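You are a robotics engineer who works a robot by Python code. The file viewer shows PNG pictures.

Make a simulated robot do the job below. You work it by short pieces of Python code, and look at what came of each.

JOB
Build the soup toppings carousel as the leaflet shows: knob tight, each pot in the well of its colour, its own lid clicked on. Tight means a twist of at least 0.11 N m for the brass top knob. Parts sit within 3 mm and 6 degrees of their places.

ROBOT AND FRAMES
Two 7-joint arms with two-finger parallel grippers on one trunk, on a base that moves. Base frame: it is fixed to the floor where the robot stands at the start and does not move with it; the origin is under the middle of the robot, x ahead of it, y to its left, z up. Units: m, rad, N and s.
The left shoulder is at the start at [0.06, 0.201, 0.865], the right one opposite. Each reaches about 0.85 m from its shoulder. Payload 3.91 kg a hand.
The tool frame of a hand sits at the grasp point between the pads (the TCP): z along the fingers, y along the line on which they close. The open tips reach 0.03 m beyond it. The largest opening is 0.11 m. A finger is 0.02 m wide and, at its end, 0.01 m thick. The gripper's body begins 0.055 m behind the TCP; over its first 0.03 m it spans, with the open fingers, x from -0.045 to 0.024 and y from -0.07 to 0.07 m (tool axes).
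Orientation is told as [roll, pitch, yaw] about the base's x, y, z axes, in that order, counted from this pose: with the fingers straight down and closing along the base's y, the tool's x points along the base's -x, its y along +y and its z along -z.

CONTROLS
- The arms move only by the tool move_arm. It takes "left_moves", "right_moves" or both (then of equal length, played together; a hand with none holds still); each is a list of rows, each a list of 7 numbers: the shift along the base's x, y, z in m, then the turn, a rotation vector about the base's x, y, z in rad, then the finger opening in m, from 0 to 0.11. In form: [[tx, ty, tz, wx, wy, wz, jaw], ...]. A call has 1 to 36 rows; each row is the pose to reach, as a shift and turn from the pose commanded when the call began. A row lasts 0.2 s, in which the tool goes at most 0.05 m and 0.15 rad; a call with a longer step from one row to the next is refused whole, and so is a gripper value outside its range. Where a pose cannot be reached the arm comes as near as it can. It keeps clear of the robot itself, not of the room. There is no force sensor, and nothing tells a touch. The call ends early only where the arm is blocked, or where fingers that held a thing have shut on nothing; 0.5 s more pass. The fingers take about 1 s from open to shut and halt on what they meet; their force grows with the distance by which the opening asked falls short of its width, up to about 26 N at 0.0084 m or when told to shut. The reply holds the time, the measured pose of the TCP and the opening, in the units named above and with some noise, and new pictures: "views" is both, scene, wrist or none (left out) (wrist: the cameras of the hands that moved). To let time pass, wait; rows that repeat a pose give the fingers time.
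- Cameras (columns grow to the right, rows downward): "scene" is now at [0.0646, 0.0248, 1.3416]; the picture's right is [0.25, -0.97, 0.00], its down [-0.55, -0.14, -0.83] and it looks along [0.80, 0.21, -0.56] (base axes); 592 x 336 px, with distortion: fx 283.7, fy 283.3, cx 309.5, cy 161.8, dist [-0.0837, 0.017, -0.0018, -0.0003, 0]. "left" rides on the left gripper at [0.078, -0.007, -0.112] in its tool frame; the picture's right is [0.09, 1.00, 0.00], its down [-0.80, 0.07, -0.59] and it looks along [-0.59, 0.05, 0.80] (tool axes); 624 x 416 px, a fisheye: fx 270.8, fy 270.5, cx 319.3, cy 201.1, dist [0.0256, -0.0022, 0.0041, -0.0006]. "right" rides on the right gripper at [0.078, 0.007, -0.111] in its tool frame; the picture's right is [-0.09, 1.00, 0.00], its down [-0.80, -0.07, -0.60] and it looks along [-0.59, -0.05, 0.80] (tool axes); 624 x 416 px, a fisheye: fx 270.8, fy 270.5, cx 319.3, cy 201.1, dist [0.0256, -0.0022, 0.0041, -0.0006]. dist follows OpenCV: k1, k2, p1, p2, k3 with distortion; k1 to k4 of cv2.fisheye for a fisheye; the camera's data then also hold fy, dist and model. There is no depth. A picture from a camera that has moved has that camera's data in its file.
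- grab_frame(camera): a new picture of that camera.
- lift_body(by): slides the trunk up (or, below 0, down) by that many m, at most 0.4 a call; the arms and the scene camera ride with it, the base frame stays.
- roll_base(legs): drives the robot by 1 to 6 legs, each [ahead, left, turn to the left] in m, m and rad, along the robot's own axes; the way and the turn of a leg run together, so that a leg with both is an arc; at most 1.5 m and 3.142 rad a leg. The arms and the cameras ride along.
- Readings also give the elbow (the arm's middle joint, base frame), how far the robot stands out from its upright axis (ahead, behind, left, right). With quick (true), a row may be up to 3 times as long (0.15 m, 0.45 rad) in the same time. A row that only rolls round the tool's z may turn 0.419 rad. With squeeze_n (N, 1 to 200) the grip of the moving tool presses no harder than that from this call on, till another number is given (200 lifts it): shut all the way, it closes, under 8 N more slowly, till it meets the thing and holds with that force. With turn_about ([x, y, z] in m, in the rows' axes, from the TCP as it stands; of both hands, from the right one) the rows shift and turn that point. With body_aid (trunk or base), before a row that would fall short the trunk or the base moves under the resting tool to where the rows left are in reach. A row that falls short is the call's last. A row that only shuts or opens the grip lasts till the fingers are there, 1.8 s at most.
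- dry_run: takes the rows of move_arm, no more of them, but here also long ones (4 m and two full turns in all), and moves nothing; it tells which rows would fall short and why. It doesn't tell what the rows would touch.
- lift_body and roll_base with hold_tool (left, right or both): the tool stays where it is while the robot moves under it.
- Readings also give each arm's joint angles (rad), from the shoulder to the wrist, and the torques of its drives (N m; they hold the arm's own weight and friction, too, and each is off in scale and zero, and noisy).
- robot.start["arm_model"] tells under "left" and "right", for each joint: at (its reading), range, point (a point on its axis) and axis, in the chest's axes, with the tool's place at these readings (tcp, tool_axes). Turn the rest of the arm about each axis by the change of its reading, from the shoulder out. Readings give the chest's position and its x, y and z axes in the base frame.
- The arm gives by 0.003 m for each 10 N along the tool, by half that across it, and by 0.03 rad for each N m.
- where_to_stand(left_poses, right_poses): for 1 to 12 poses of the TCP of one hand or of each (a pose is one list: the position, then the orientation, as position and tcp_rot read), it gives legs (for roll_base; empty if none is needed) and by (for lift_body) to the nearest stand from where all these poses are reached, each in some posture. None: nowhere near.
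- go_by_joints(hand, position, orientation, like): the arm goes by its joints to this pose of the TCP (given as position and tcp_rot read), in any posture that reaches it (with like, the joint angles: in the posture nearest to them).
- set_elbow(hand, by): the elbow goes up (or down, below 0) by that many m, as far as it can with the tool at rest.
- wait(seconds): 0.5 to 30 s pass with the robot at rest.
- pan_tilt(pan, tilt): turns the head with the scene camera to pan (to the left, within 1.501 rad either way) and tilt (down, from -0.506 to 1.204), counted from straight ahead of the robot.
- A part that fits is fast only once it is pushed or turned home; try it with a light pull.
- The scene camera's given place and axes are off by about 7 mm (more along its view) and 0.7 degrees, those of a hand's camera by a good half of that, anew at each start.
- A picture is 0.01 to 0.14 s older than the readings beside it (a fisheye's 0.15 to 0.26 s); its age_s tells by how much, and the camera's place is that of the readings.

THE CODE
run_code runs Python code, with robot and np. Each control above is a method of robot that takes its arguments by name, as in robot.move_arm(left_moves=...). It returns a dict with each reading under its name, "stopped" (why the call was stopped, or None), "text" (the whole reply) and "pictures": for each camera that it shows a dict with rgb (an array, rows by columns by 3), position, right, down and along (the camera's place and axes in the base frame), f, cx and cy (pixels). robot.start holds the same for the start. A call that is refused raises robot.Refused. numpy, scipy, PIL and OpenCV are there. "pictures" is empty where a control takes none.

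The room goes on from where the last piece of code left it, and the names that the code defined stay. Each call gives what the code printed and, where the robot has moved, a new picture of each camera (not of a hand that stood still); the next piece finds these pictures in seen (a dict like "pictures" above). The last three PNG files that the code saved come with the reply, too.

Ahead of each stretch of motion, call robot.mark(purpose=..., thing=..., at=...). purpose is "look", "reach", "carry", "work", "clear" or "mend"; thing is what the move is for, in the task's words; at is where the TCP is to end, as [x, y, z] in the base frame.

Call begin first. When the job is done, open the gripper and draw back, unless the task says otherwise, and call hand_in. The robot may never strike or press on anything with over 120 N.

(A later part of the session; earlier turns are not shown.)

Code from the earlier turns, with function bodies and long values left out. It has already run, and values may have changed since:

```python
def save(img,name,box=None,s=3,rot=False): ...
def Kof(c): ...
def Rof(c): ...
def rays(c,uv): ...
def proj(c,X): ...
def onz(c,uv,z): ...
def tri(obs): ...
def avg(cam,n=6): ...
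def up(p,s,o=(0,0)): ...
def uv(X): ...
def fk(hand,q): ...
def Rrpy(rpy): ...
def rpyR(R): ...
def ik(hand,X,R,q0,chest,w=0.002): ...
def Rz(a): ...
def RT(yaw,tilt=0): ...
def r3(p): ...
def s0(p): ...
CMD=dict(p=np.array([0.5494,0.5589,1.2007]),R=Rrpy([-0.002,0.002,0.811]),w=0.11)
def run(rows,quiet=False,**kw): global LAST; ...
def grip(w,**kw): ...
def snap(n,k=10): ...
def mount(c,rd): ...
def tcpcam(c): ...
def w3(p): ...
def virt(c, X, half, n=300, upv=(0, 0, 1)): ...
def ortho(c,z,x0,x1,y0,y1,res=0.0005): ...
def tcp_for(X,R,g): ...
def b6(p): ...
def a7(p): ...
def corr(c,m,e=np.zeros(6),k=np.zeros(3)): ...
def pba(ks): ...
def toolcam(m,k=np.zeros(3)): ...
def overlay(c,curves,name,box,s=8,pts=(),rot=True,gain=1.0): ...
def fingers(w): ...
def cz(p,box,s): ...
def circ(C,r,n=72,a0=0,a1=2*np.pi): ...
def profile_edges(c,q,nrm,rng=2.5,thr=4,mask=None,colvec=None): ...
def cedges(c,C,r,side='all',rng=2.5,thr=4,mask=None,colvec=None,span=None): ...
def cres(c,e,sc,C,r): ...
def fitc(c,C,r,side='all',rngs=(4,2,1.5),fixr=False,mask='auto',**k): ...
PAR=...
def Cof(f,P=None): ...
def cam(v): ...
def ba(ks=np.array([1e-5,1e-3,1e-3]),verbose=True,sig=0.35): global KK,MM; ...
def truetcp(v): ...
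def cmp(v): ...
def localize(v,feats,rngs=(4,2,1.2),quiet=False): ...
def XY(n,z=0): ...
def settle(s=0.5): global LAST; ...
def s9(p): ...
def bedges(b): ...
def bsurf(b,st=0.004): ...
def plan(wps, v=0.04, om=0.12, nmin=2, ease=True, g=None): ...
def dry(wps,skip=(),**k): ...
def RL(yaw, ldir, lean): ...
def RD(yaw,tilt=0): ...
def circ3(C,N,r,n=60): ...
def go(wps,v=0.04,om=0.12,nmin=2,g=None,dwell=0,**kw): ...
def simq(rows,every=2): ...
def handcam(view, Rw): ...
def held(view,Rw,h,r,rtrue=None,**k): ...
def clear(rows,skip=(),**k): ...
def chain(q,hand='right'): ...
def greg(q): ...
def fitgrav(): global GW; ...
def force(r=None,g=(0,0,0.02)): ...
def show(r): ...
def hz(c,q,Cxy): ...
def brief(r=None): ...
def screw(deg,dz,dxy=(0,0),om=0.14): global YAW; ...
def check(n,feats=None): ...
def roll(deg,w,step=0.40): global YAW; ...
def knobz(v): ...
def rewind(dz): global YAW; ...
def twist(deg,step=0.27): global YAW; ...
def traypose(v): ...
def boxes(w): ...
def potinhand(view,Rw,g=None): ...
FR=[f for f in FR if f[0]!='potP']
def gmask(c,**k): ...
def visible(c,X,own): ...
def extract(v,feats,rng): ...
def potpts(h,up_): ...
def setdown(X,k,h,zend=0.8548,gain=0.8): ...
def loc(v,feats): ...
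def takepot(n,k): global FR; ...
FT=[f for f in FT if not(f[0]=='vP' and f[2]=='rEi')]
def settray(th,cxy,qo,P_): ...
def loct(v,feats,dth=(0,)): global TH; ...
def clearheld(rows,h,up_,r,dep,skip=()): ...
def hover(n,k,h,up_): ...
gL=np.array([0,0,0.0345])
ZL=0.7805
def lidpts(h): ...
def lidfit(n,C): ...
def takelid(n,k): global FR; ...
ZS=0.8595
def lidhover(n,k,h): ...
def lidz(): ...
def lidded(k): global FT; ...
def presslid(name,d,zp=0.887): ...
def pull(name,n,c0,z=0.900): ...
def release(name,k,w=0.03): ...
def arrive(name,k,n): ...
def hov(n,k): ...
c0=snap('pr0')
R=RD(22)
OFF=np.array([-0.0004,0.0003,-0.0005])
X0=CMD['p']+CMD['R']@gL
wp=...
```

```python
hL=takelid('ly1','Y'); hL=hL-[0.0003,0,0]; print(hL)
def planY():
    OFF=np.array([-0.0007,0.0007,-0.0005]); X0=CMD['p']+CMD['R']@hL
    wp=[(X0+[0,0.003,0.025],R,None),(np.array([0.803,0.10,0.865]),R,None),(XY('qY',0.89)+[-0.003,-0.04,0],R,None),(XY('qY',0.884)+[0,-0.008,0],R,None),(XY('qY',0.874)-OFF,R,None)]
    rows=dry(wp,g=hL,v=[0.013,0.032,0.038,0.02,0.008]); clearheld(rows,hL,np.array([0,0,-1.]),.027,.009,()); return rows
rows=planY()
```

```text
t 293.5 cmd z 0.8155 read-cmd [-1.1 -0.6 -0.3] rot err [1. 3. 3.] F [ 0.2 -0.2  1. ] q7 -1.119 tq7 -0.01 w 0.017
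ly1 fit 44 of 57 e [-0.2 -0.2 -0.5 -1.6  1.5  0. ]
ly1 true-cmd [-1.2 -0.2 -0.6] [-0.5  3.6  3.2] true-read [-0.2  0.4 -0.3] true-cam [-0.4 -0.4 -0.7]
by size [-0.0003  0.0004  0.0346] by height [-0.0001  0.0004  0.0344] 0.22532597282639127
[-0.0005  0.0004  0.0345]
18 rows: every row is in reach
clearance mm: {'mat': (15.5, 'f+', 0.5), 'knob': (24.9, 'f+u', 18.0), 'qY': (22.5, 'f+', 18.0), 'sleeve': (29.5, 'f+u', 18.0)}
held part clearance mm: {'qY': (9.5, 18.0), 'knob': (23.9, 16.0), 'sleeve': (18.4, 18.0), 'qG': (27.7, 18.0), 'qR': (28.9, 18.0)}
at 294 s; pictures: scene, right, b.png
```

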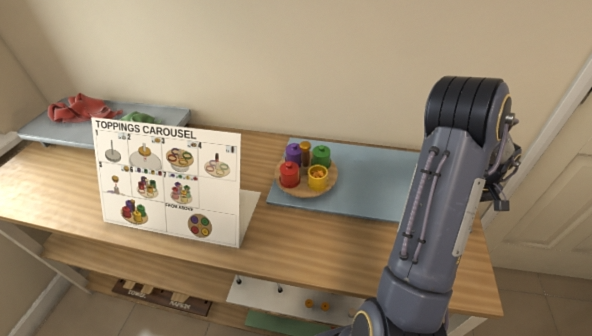

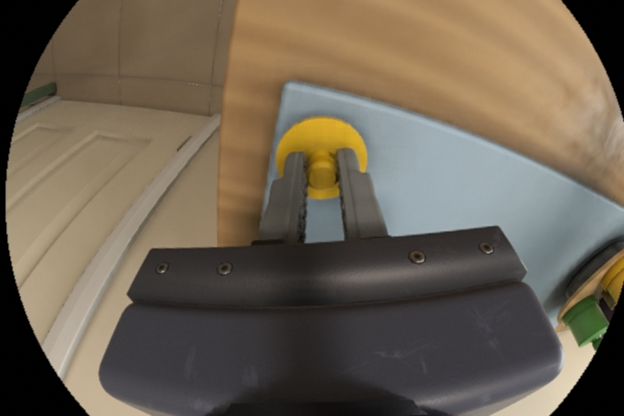

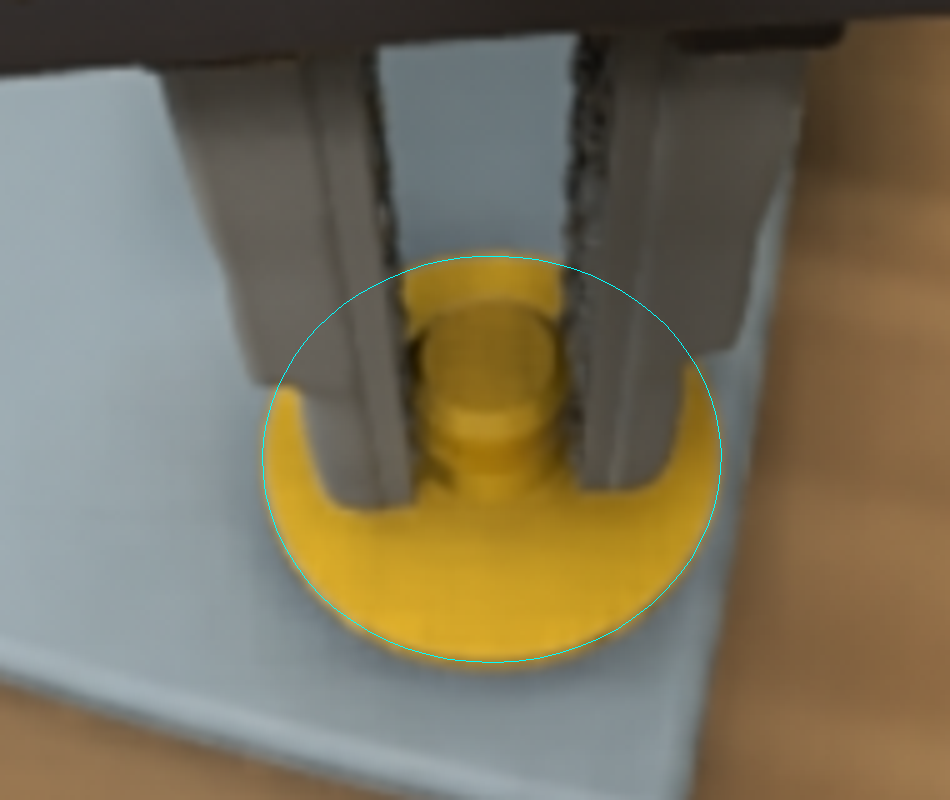

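```python
hL=np.array([-0.0001,0.0004,0.0345]); rows=planY()
robot.mark(purpose='carry',thing='yellow lid',at=list(map(float,tcp_for(XY('qY',ZS),R,hL))))
run(rows,quiet=True); brief()
X=hov('ly2','Y')
```

```text
18 rows: every row is in reach
clearance mm: {'mat': (15.5, 'f+', 0.5), 'knob': (24.5, 'f+u', 18.0), 'qY': (22.5, 'f+', 18.0), 'sleeve': (29.1, 'f+u', 18.0)}
held part clearance mm: {'qY': (9.5, 18.0), 'knob': (23.9, 16.0), 'sleeve': (18.4, 18.0), 'qG': (27.7, 18.0), 'qR': (28.9, 18.0)}
t 297.5 cmd z 0.909 read-cmd [-0.5 -1.1 -0.7] rot err [-1.  2.  3.] F [-0.2 -0.4  0.5] q7 -0.051 tq7 -0.04 w 0.017
ly2 fit 104 of 139 e [ 1.3  0.1 -0.  -0.4 -0.9 -0.2] tray 51.34 [0.8394 0.436 ] {'P': [-0.0, 0.0], 'G': [-0.0, -0.0], 'Y': [-0.0, 0.0], 'R': [0.7, 0.1]}
ly2 true-cmd [-0.8  0.1 -0.2] [-0.6  2.3  2.3] true-read [-0.3  1.2  0.5] true-cam [1.4 0.  0. ]
lid-pot [  0.3  -0.3 874.3]
at 298 s; pictures: scene, right, a.png, b.png
```

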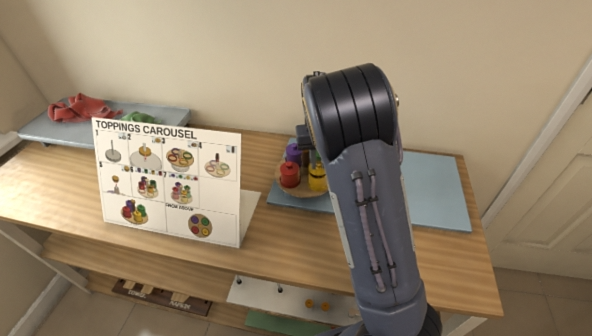

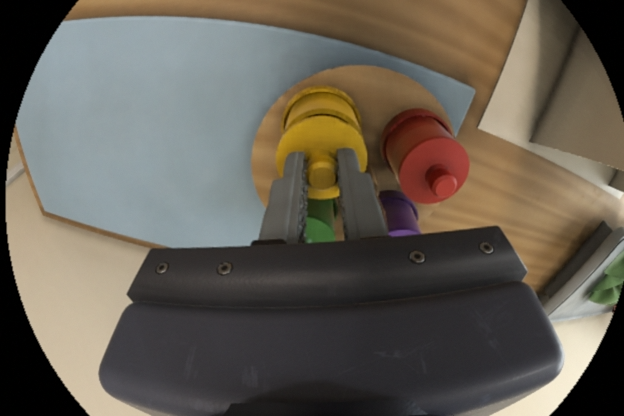

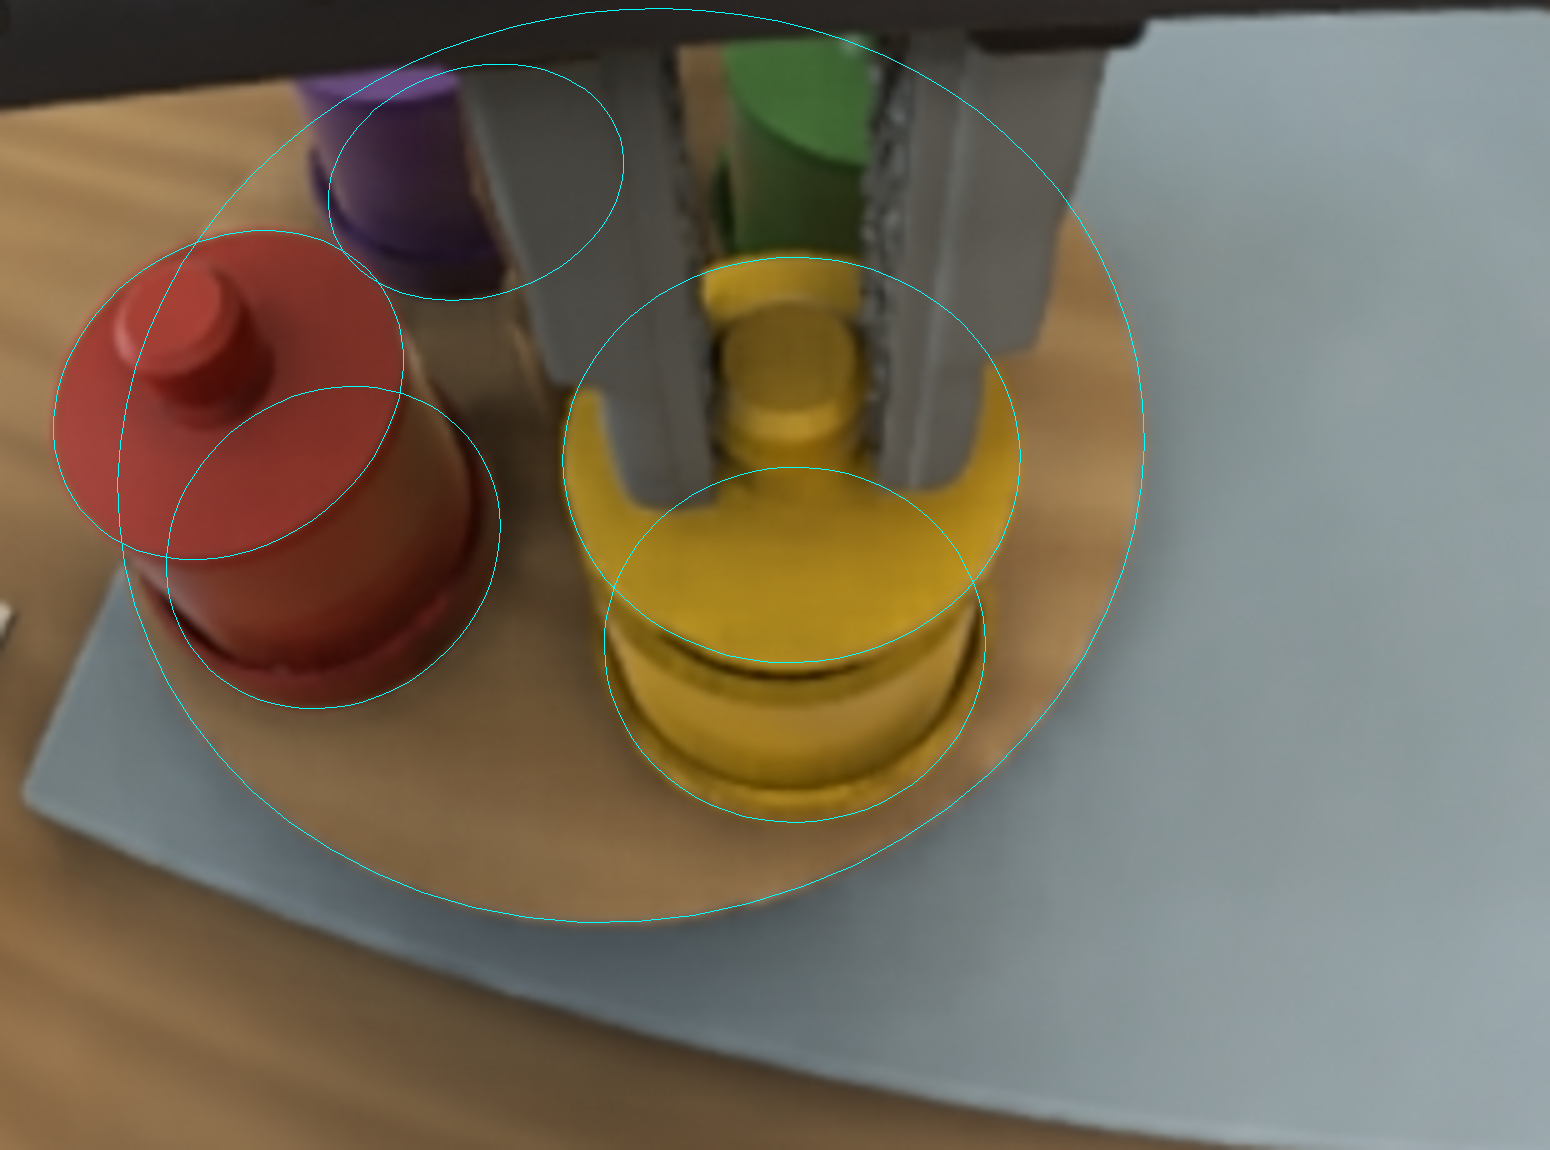

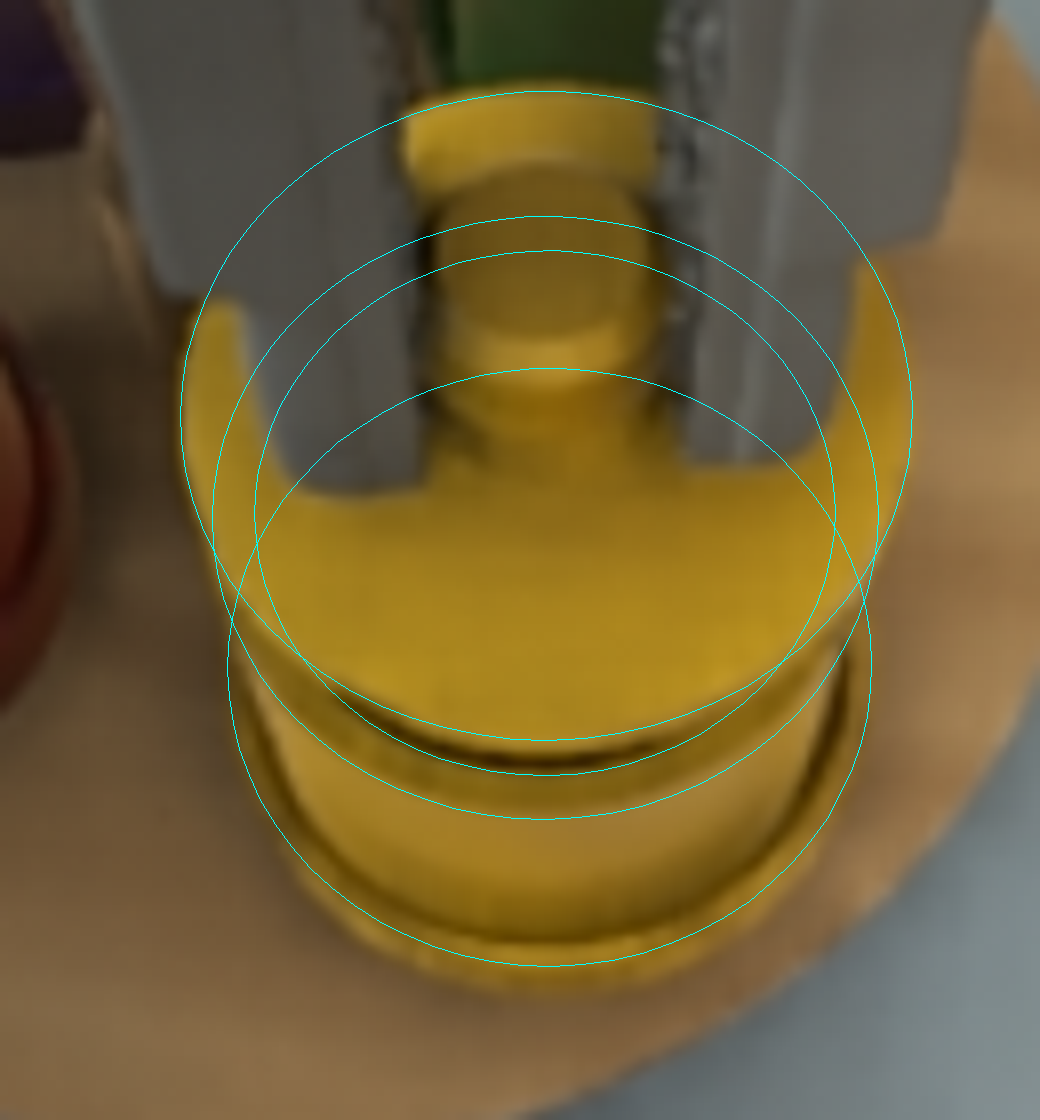

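```python
presslid('yellow lid',np.array([0.0001,0.0002]),zp=0.8865)
c0=snap('py0'); save(c0['rgb'],'a.png',(230,50,420,220),5)
```

```text
t 299.0 cmd z 0.8945 read-cmd [ 0.7 -2.2  1. ] rot err [-2.  4.  4.] F [-1.  -0.7  3.6] q7 -0.058 tq7 -0.02 w 0.017
t 300.4 cmd z 0.8865 read-cmd [ 0.6 -1.2  7.4] rot err [2. 3. 4.] F [-3.6 -3.9 19.6] q7 -0.059 tq7 -0.03 w 0.017
at 300 s; pictures: scene, right, a.png
```

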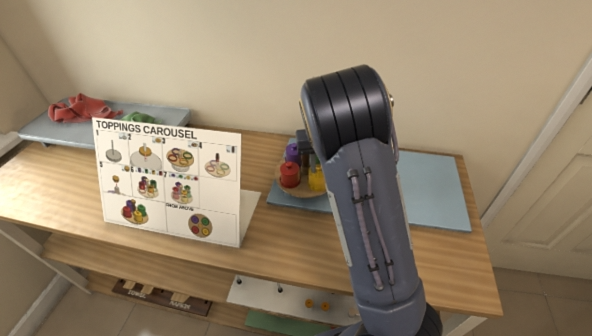

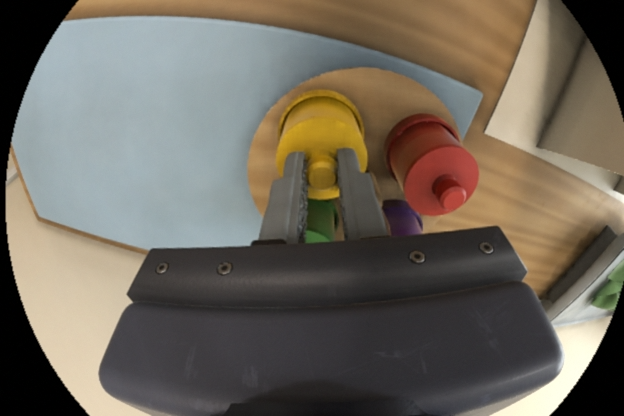

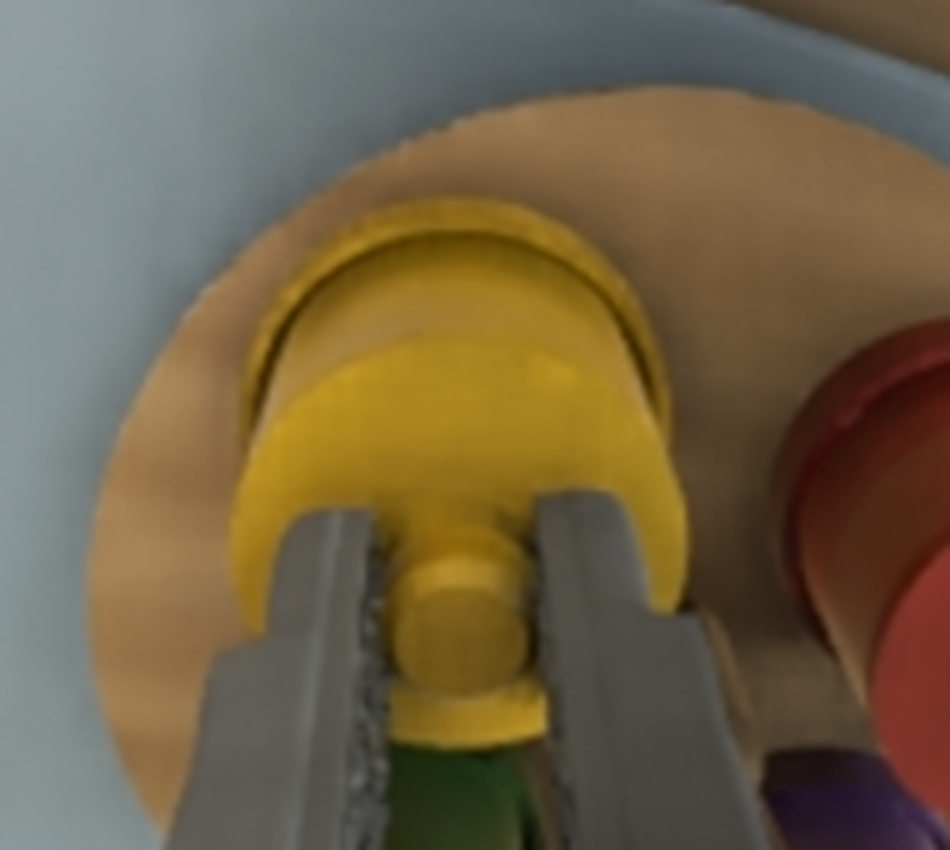

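```python
pull('yellow lid','py1',c0)
```

```text
t 301.7 cmd z 0.9 read-cmd [ 0.  -1.4 -0.7] rot err [-1.  3.  6.] F [-0.2 -0.2 -0.3] q7 -0.065 tq7 -0.05 w 0.017
at 302 s; pictures: scene, right, a.png
```

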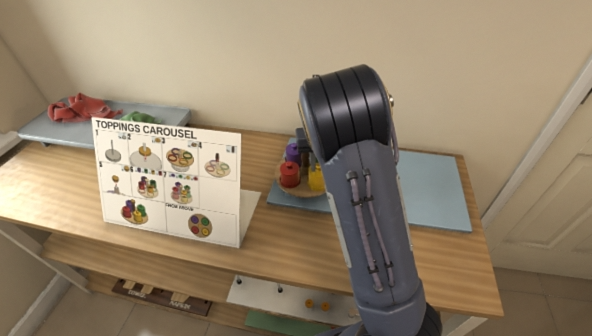

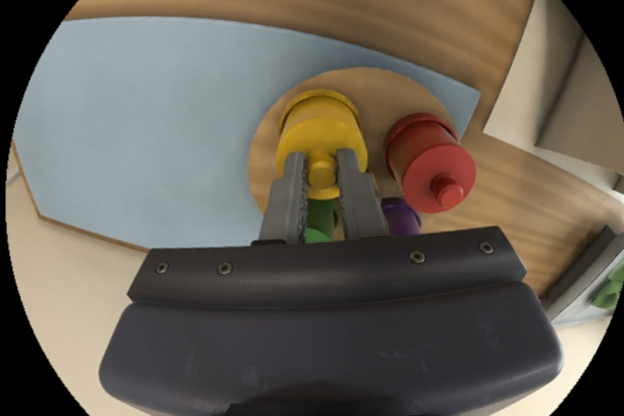

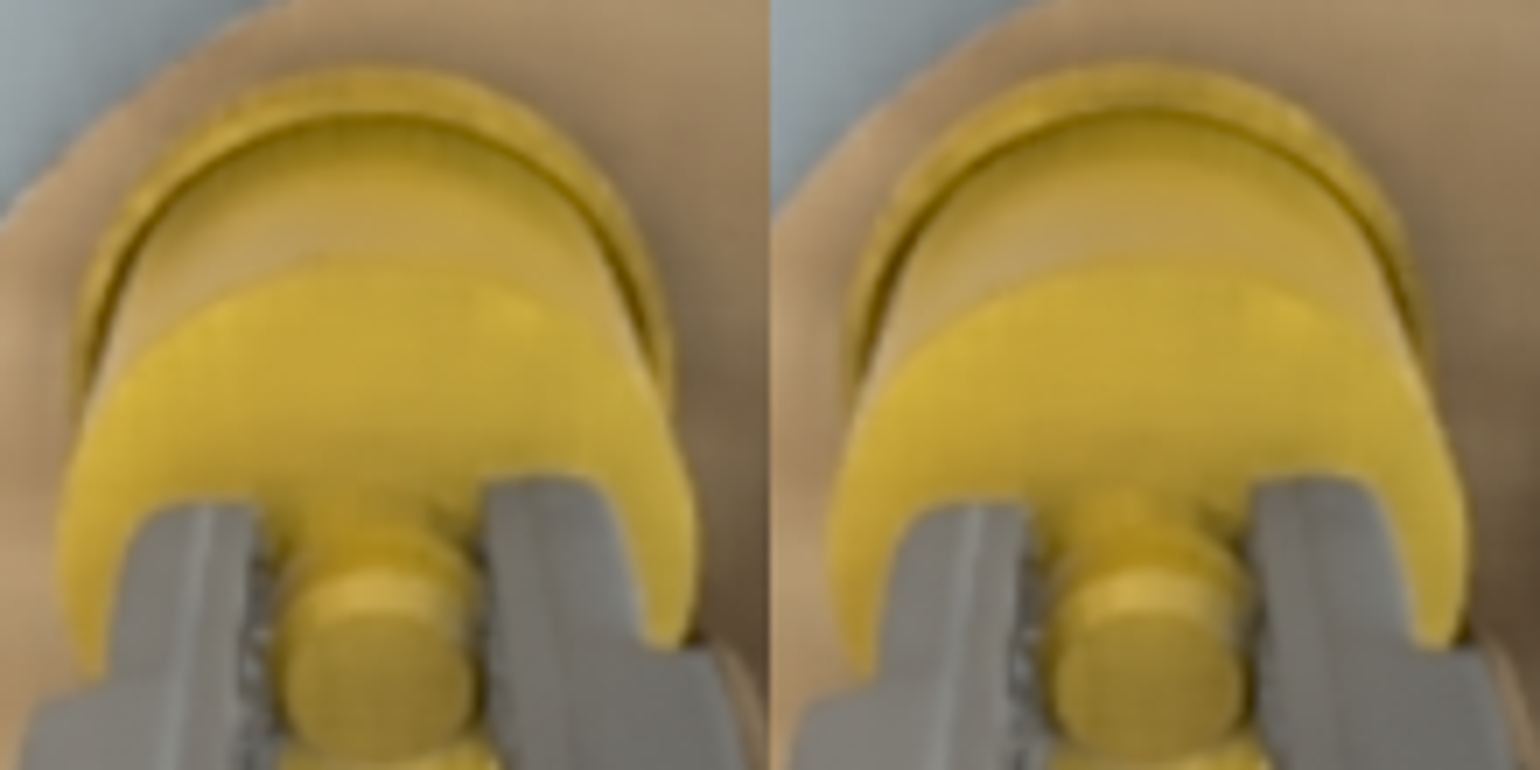

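```python
release('yellow lid','Y',0.034)
p=CMD['p'].copy()
wp=[(np.r_[p[:2],0.933],R,0.034),(np.array([0.795,0.36,0.975]),R,0.05),(np.array([0.78,0.25,1.0]),R,0.08)]
rows=dry(wp,v=[0.014,0.028,0.035])
robot.mark(purpose='clear',thing='soup toppings carousel',at=[0.78,0.25,1.0])
run(rows,quiet=True); brief()
c=snap('fin'); s=avg('scene')
save(s['rgb'],'a.png',(80,105,360,255),5)
p_,R_=loct('fin',FR+FT,(-1,0,1)); c=cam('fin')
u=proj(c,np.array([XY('t2',0.84)]))[0]; bx=(int(u[0]-85),max(0,int(u[1]-85)),int(u[0]+85),int(u[1]+85))
overlay(c,[proj(c,circ(XY('v'+k,0.8595),.027)) for k in 'PGYR']+[proj(c,circ(XY('t2',PAR['zT3']),.095))],'b.png',bx,7)
overlay(c,[],'c.png',bx,7)
```

```text
t 302.4 cmd z 0.8936 read-cmd [-1.6 -0.8  1. ] rot err [0. 4. 4.] F [-0.   0.5  1.1] q7 -0.068 tq7 -0.06 w 0.017
t 303.1 cmd z 0.8936 read-cmd [-1.5  0.   0.5] rot err [-0. -4.  3.] F [-0.3 -0.1  0.5] q7 -0.066 tq7 0.05 w 0.0338
10 rows: every row is in reach
clearance mm: {'knob': (24.1, 'f+u', 0.5), 'sleeve': (27.8, 'f+u', 0.5), 'qY': (4.7, 'f+', 0.5), 'qR': (27.4, 'f+', 0.5), 'kY': (7.5, 'f+', 0.5)}
t 305.7 cmd z 1.0 read-cmd [-1.5 -1.4 -0.1] rot err [ 4. -1. -2.] F [ 0.3 -0.2 -0. ] q7 -0.087 tq7 0.03 w 0.0803
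fin fit 80 of 115 e [ 0.8 -0.4 -0.4 -0.6 -0.5 -0.6] tray 52.02 [0.8393 0.436 ] {'P': [-0.0, 0.0], 'G': [-0.0, -0.0], 'Y': [0.0, 1.0], 'R': [0.3, -0.2]}
fin true-cmd [-0.7  0.7 -0.5] [ 5.2 -1.9 -2.4] true-read [ 0.8  2.1 -0.4] true-cam [ 0.8 -0.5 -0.4]
at 306 s; pictures: scene, right, a.png, b.png, c.png
```

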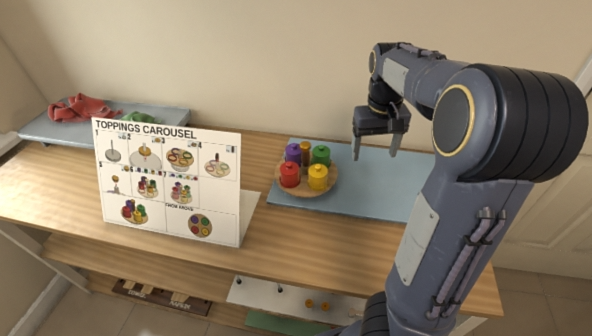

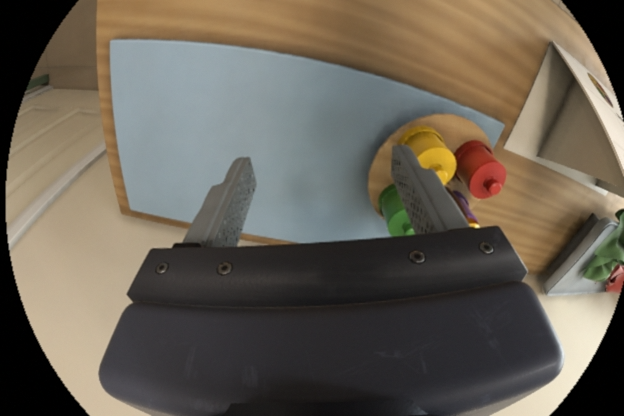

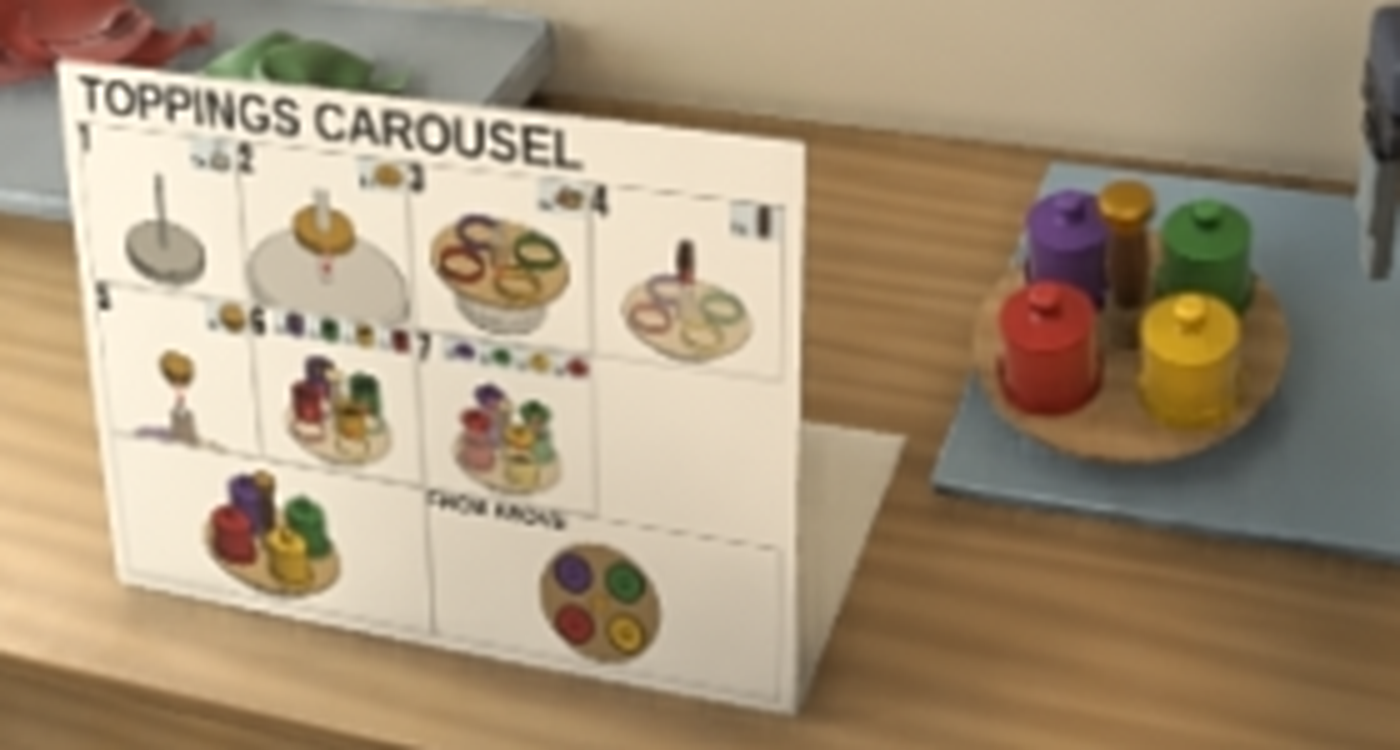

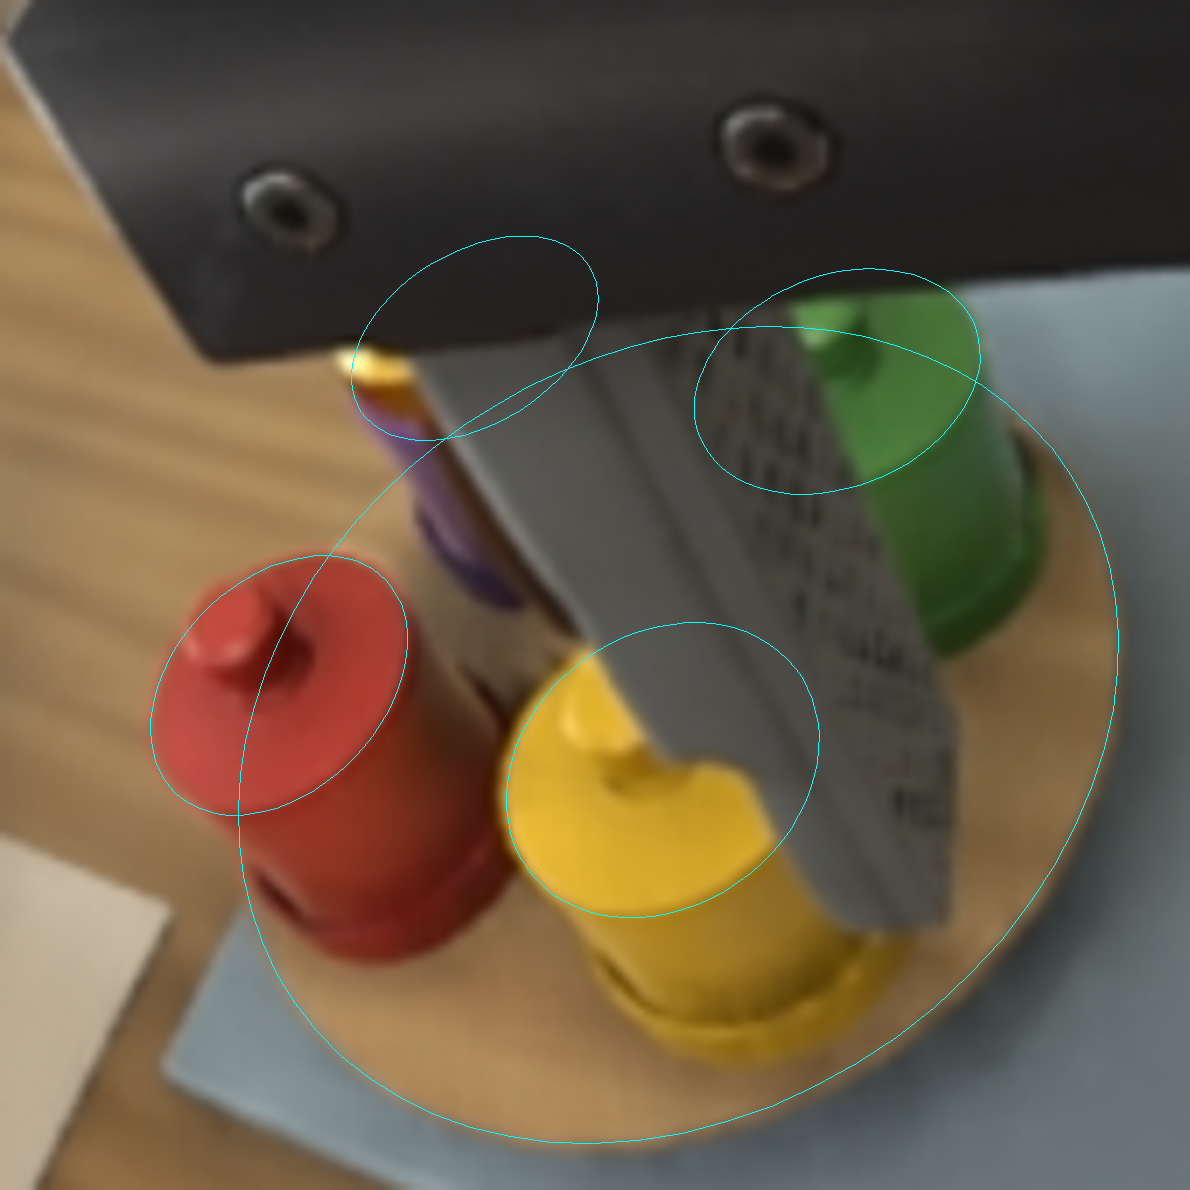

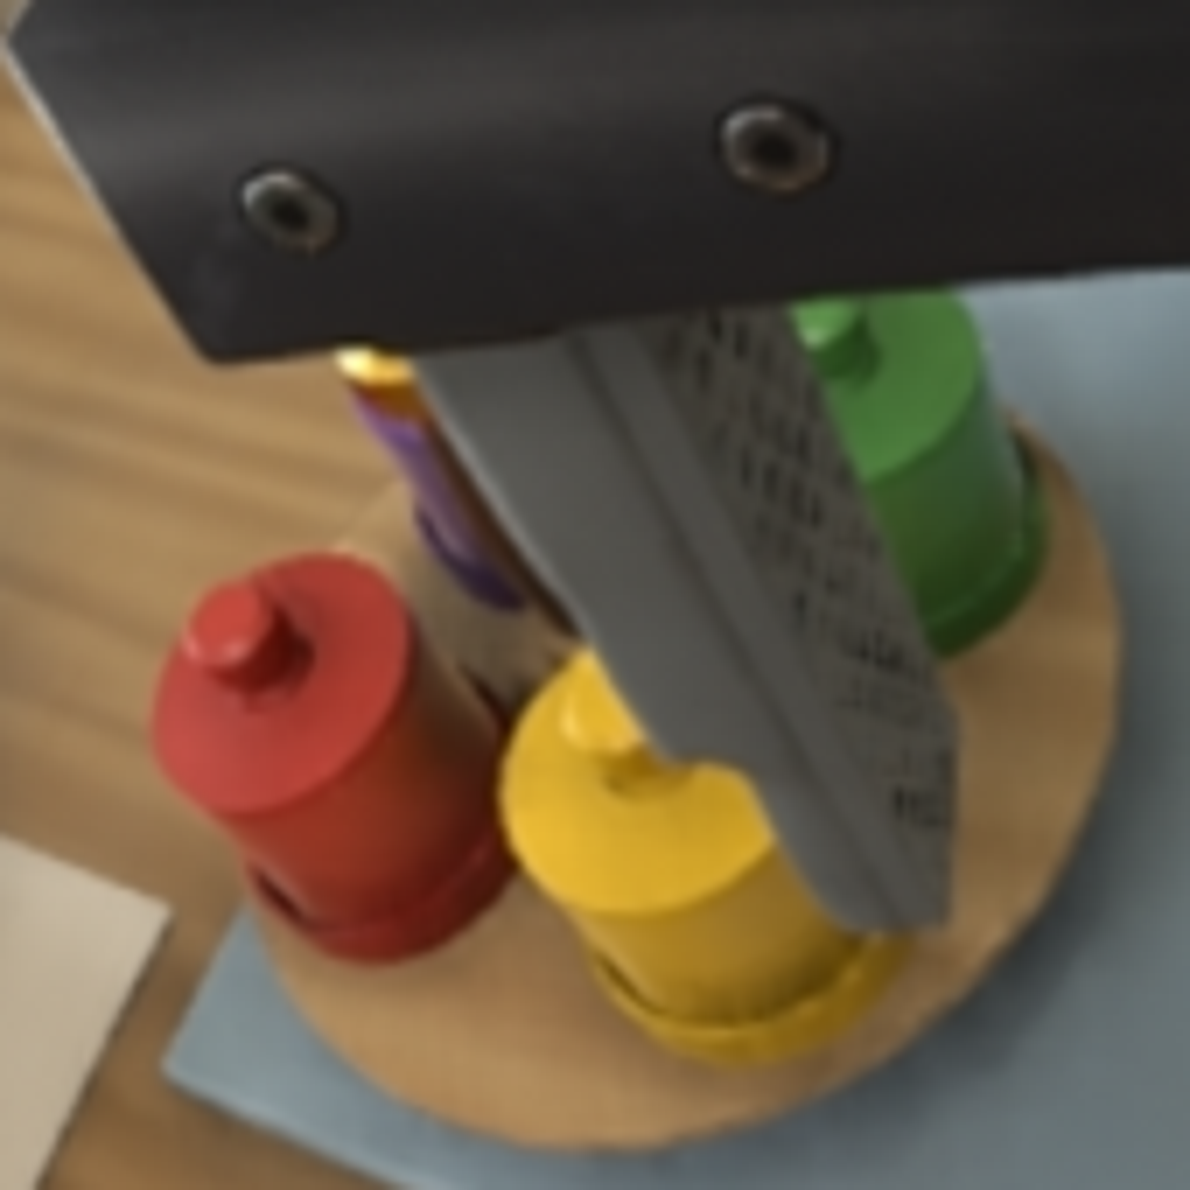

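Request:
hand_in()

```text
Handed in.
```

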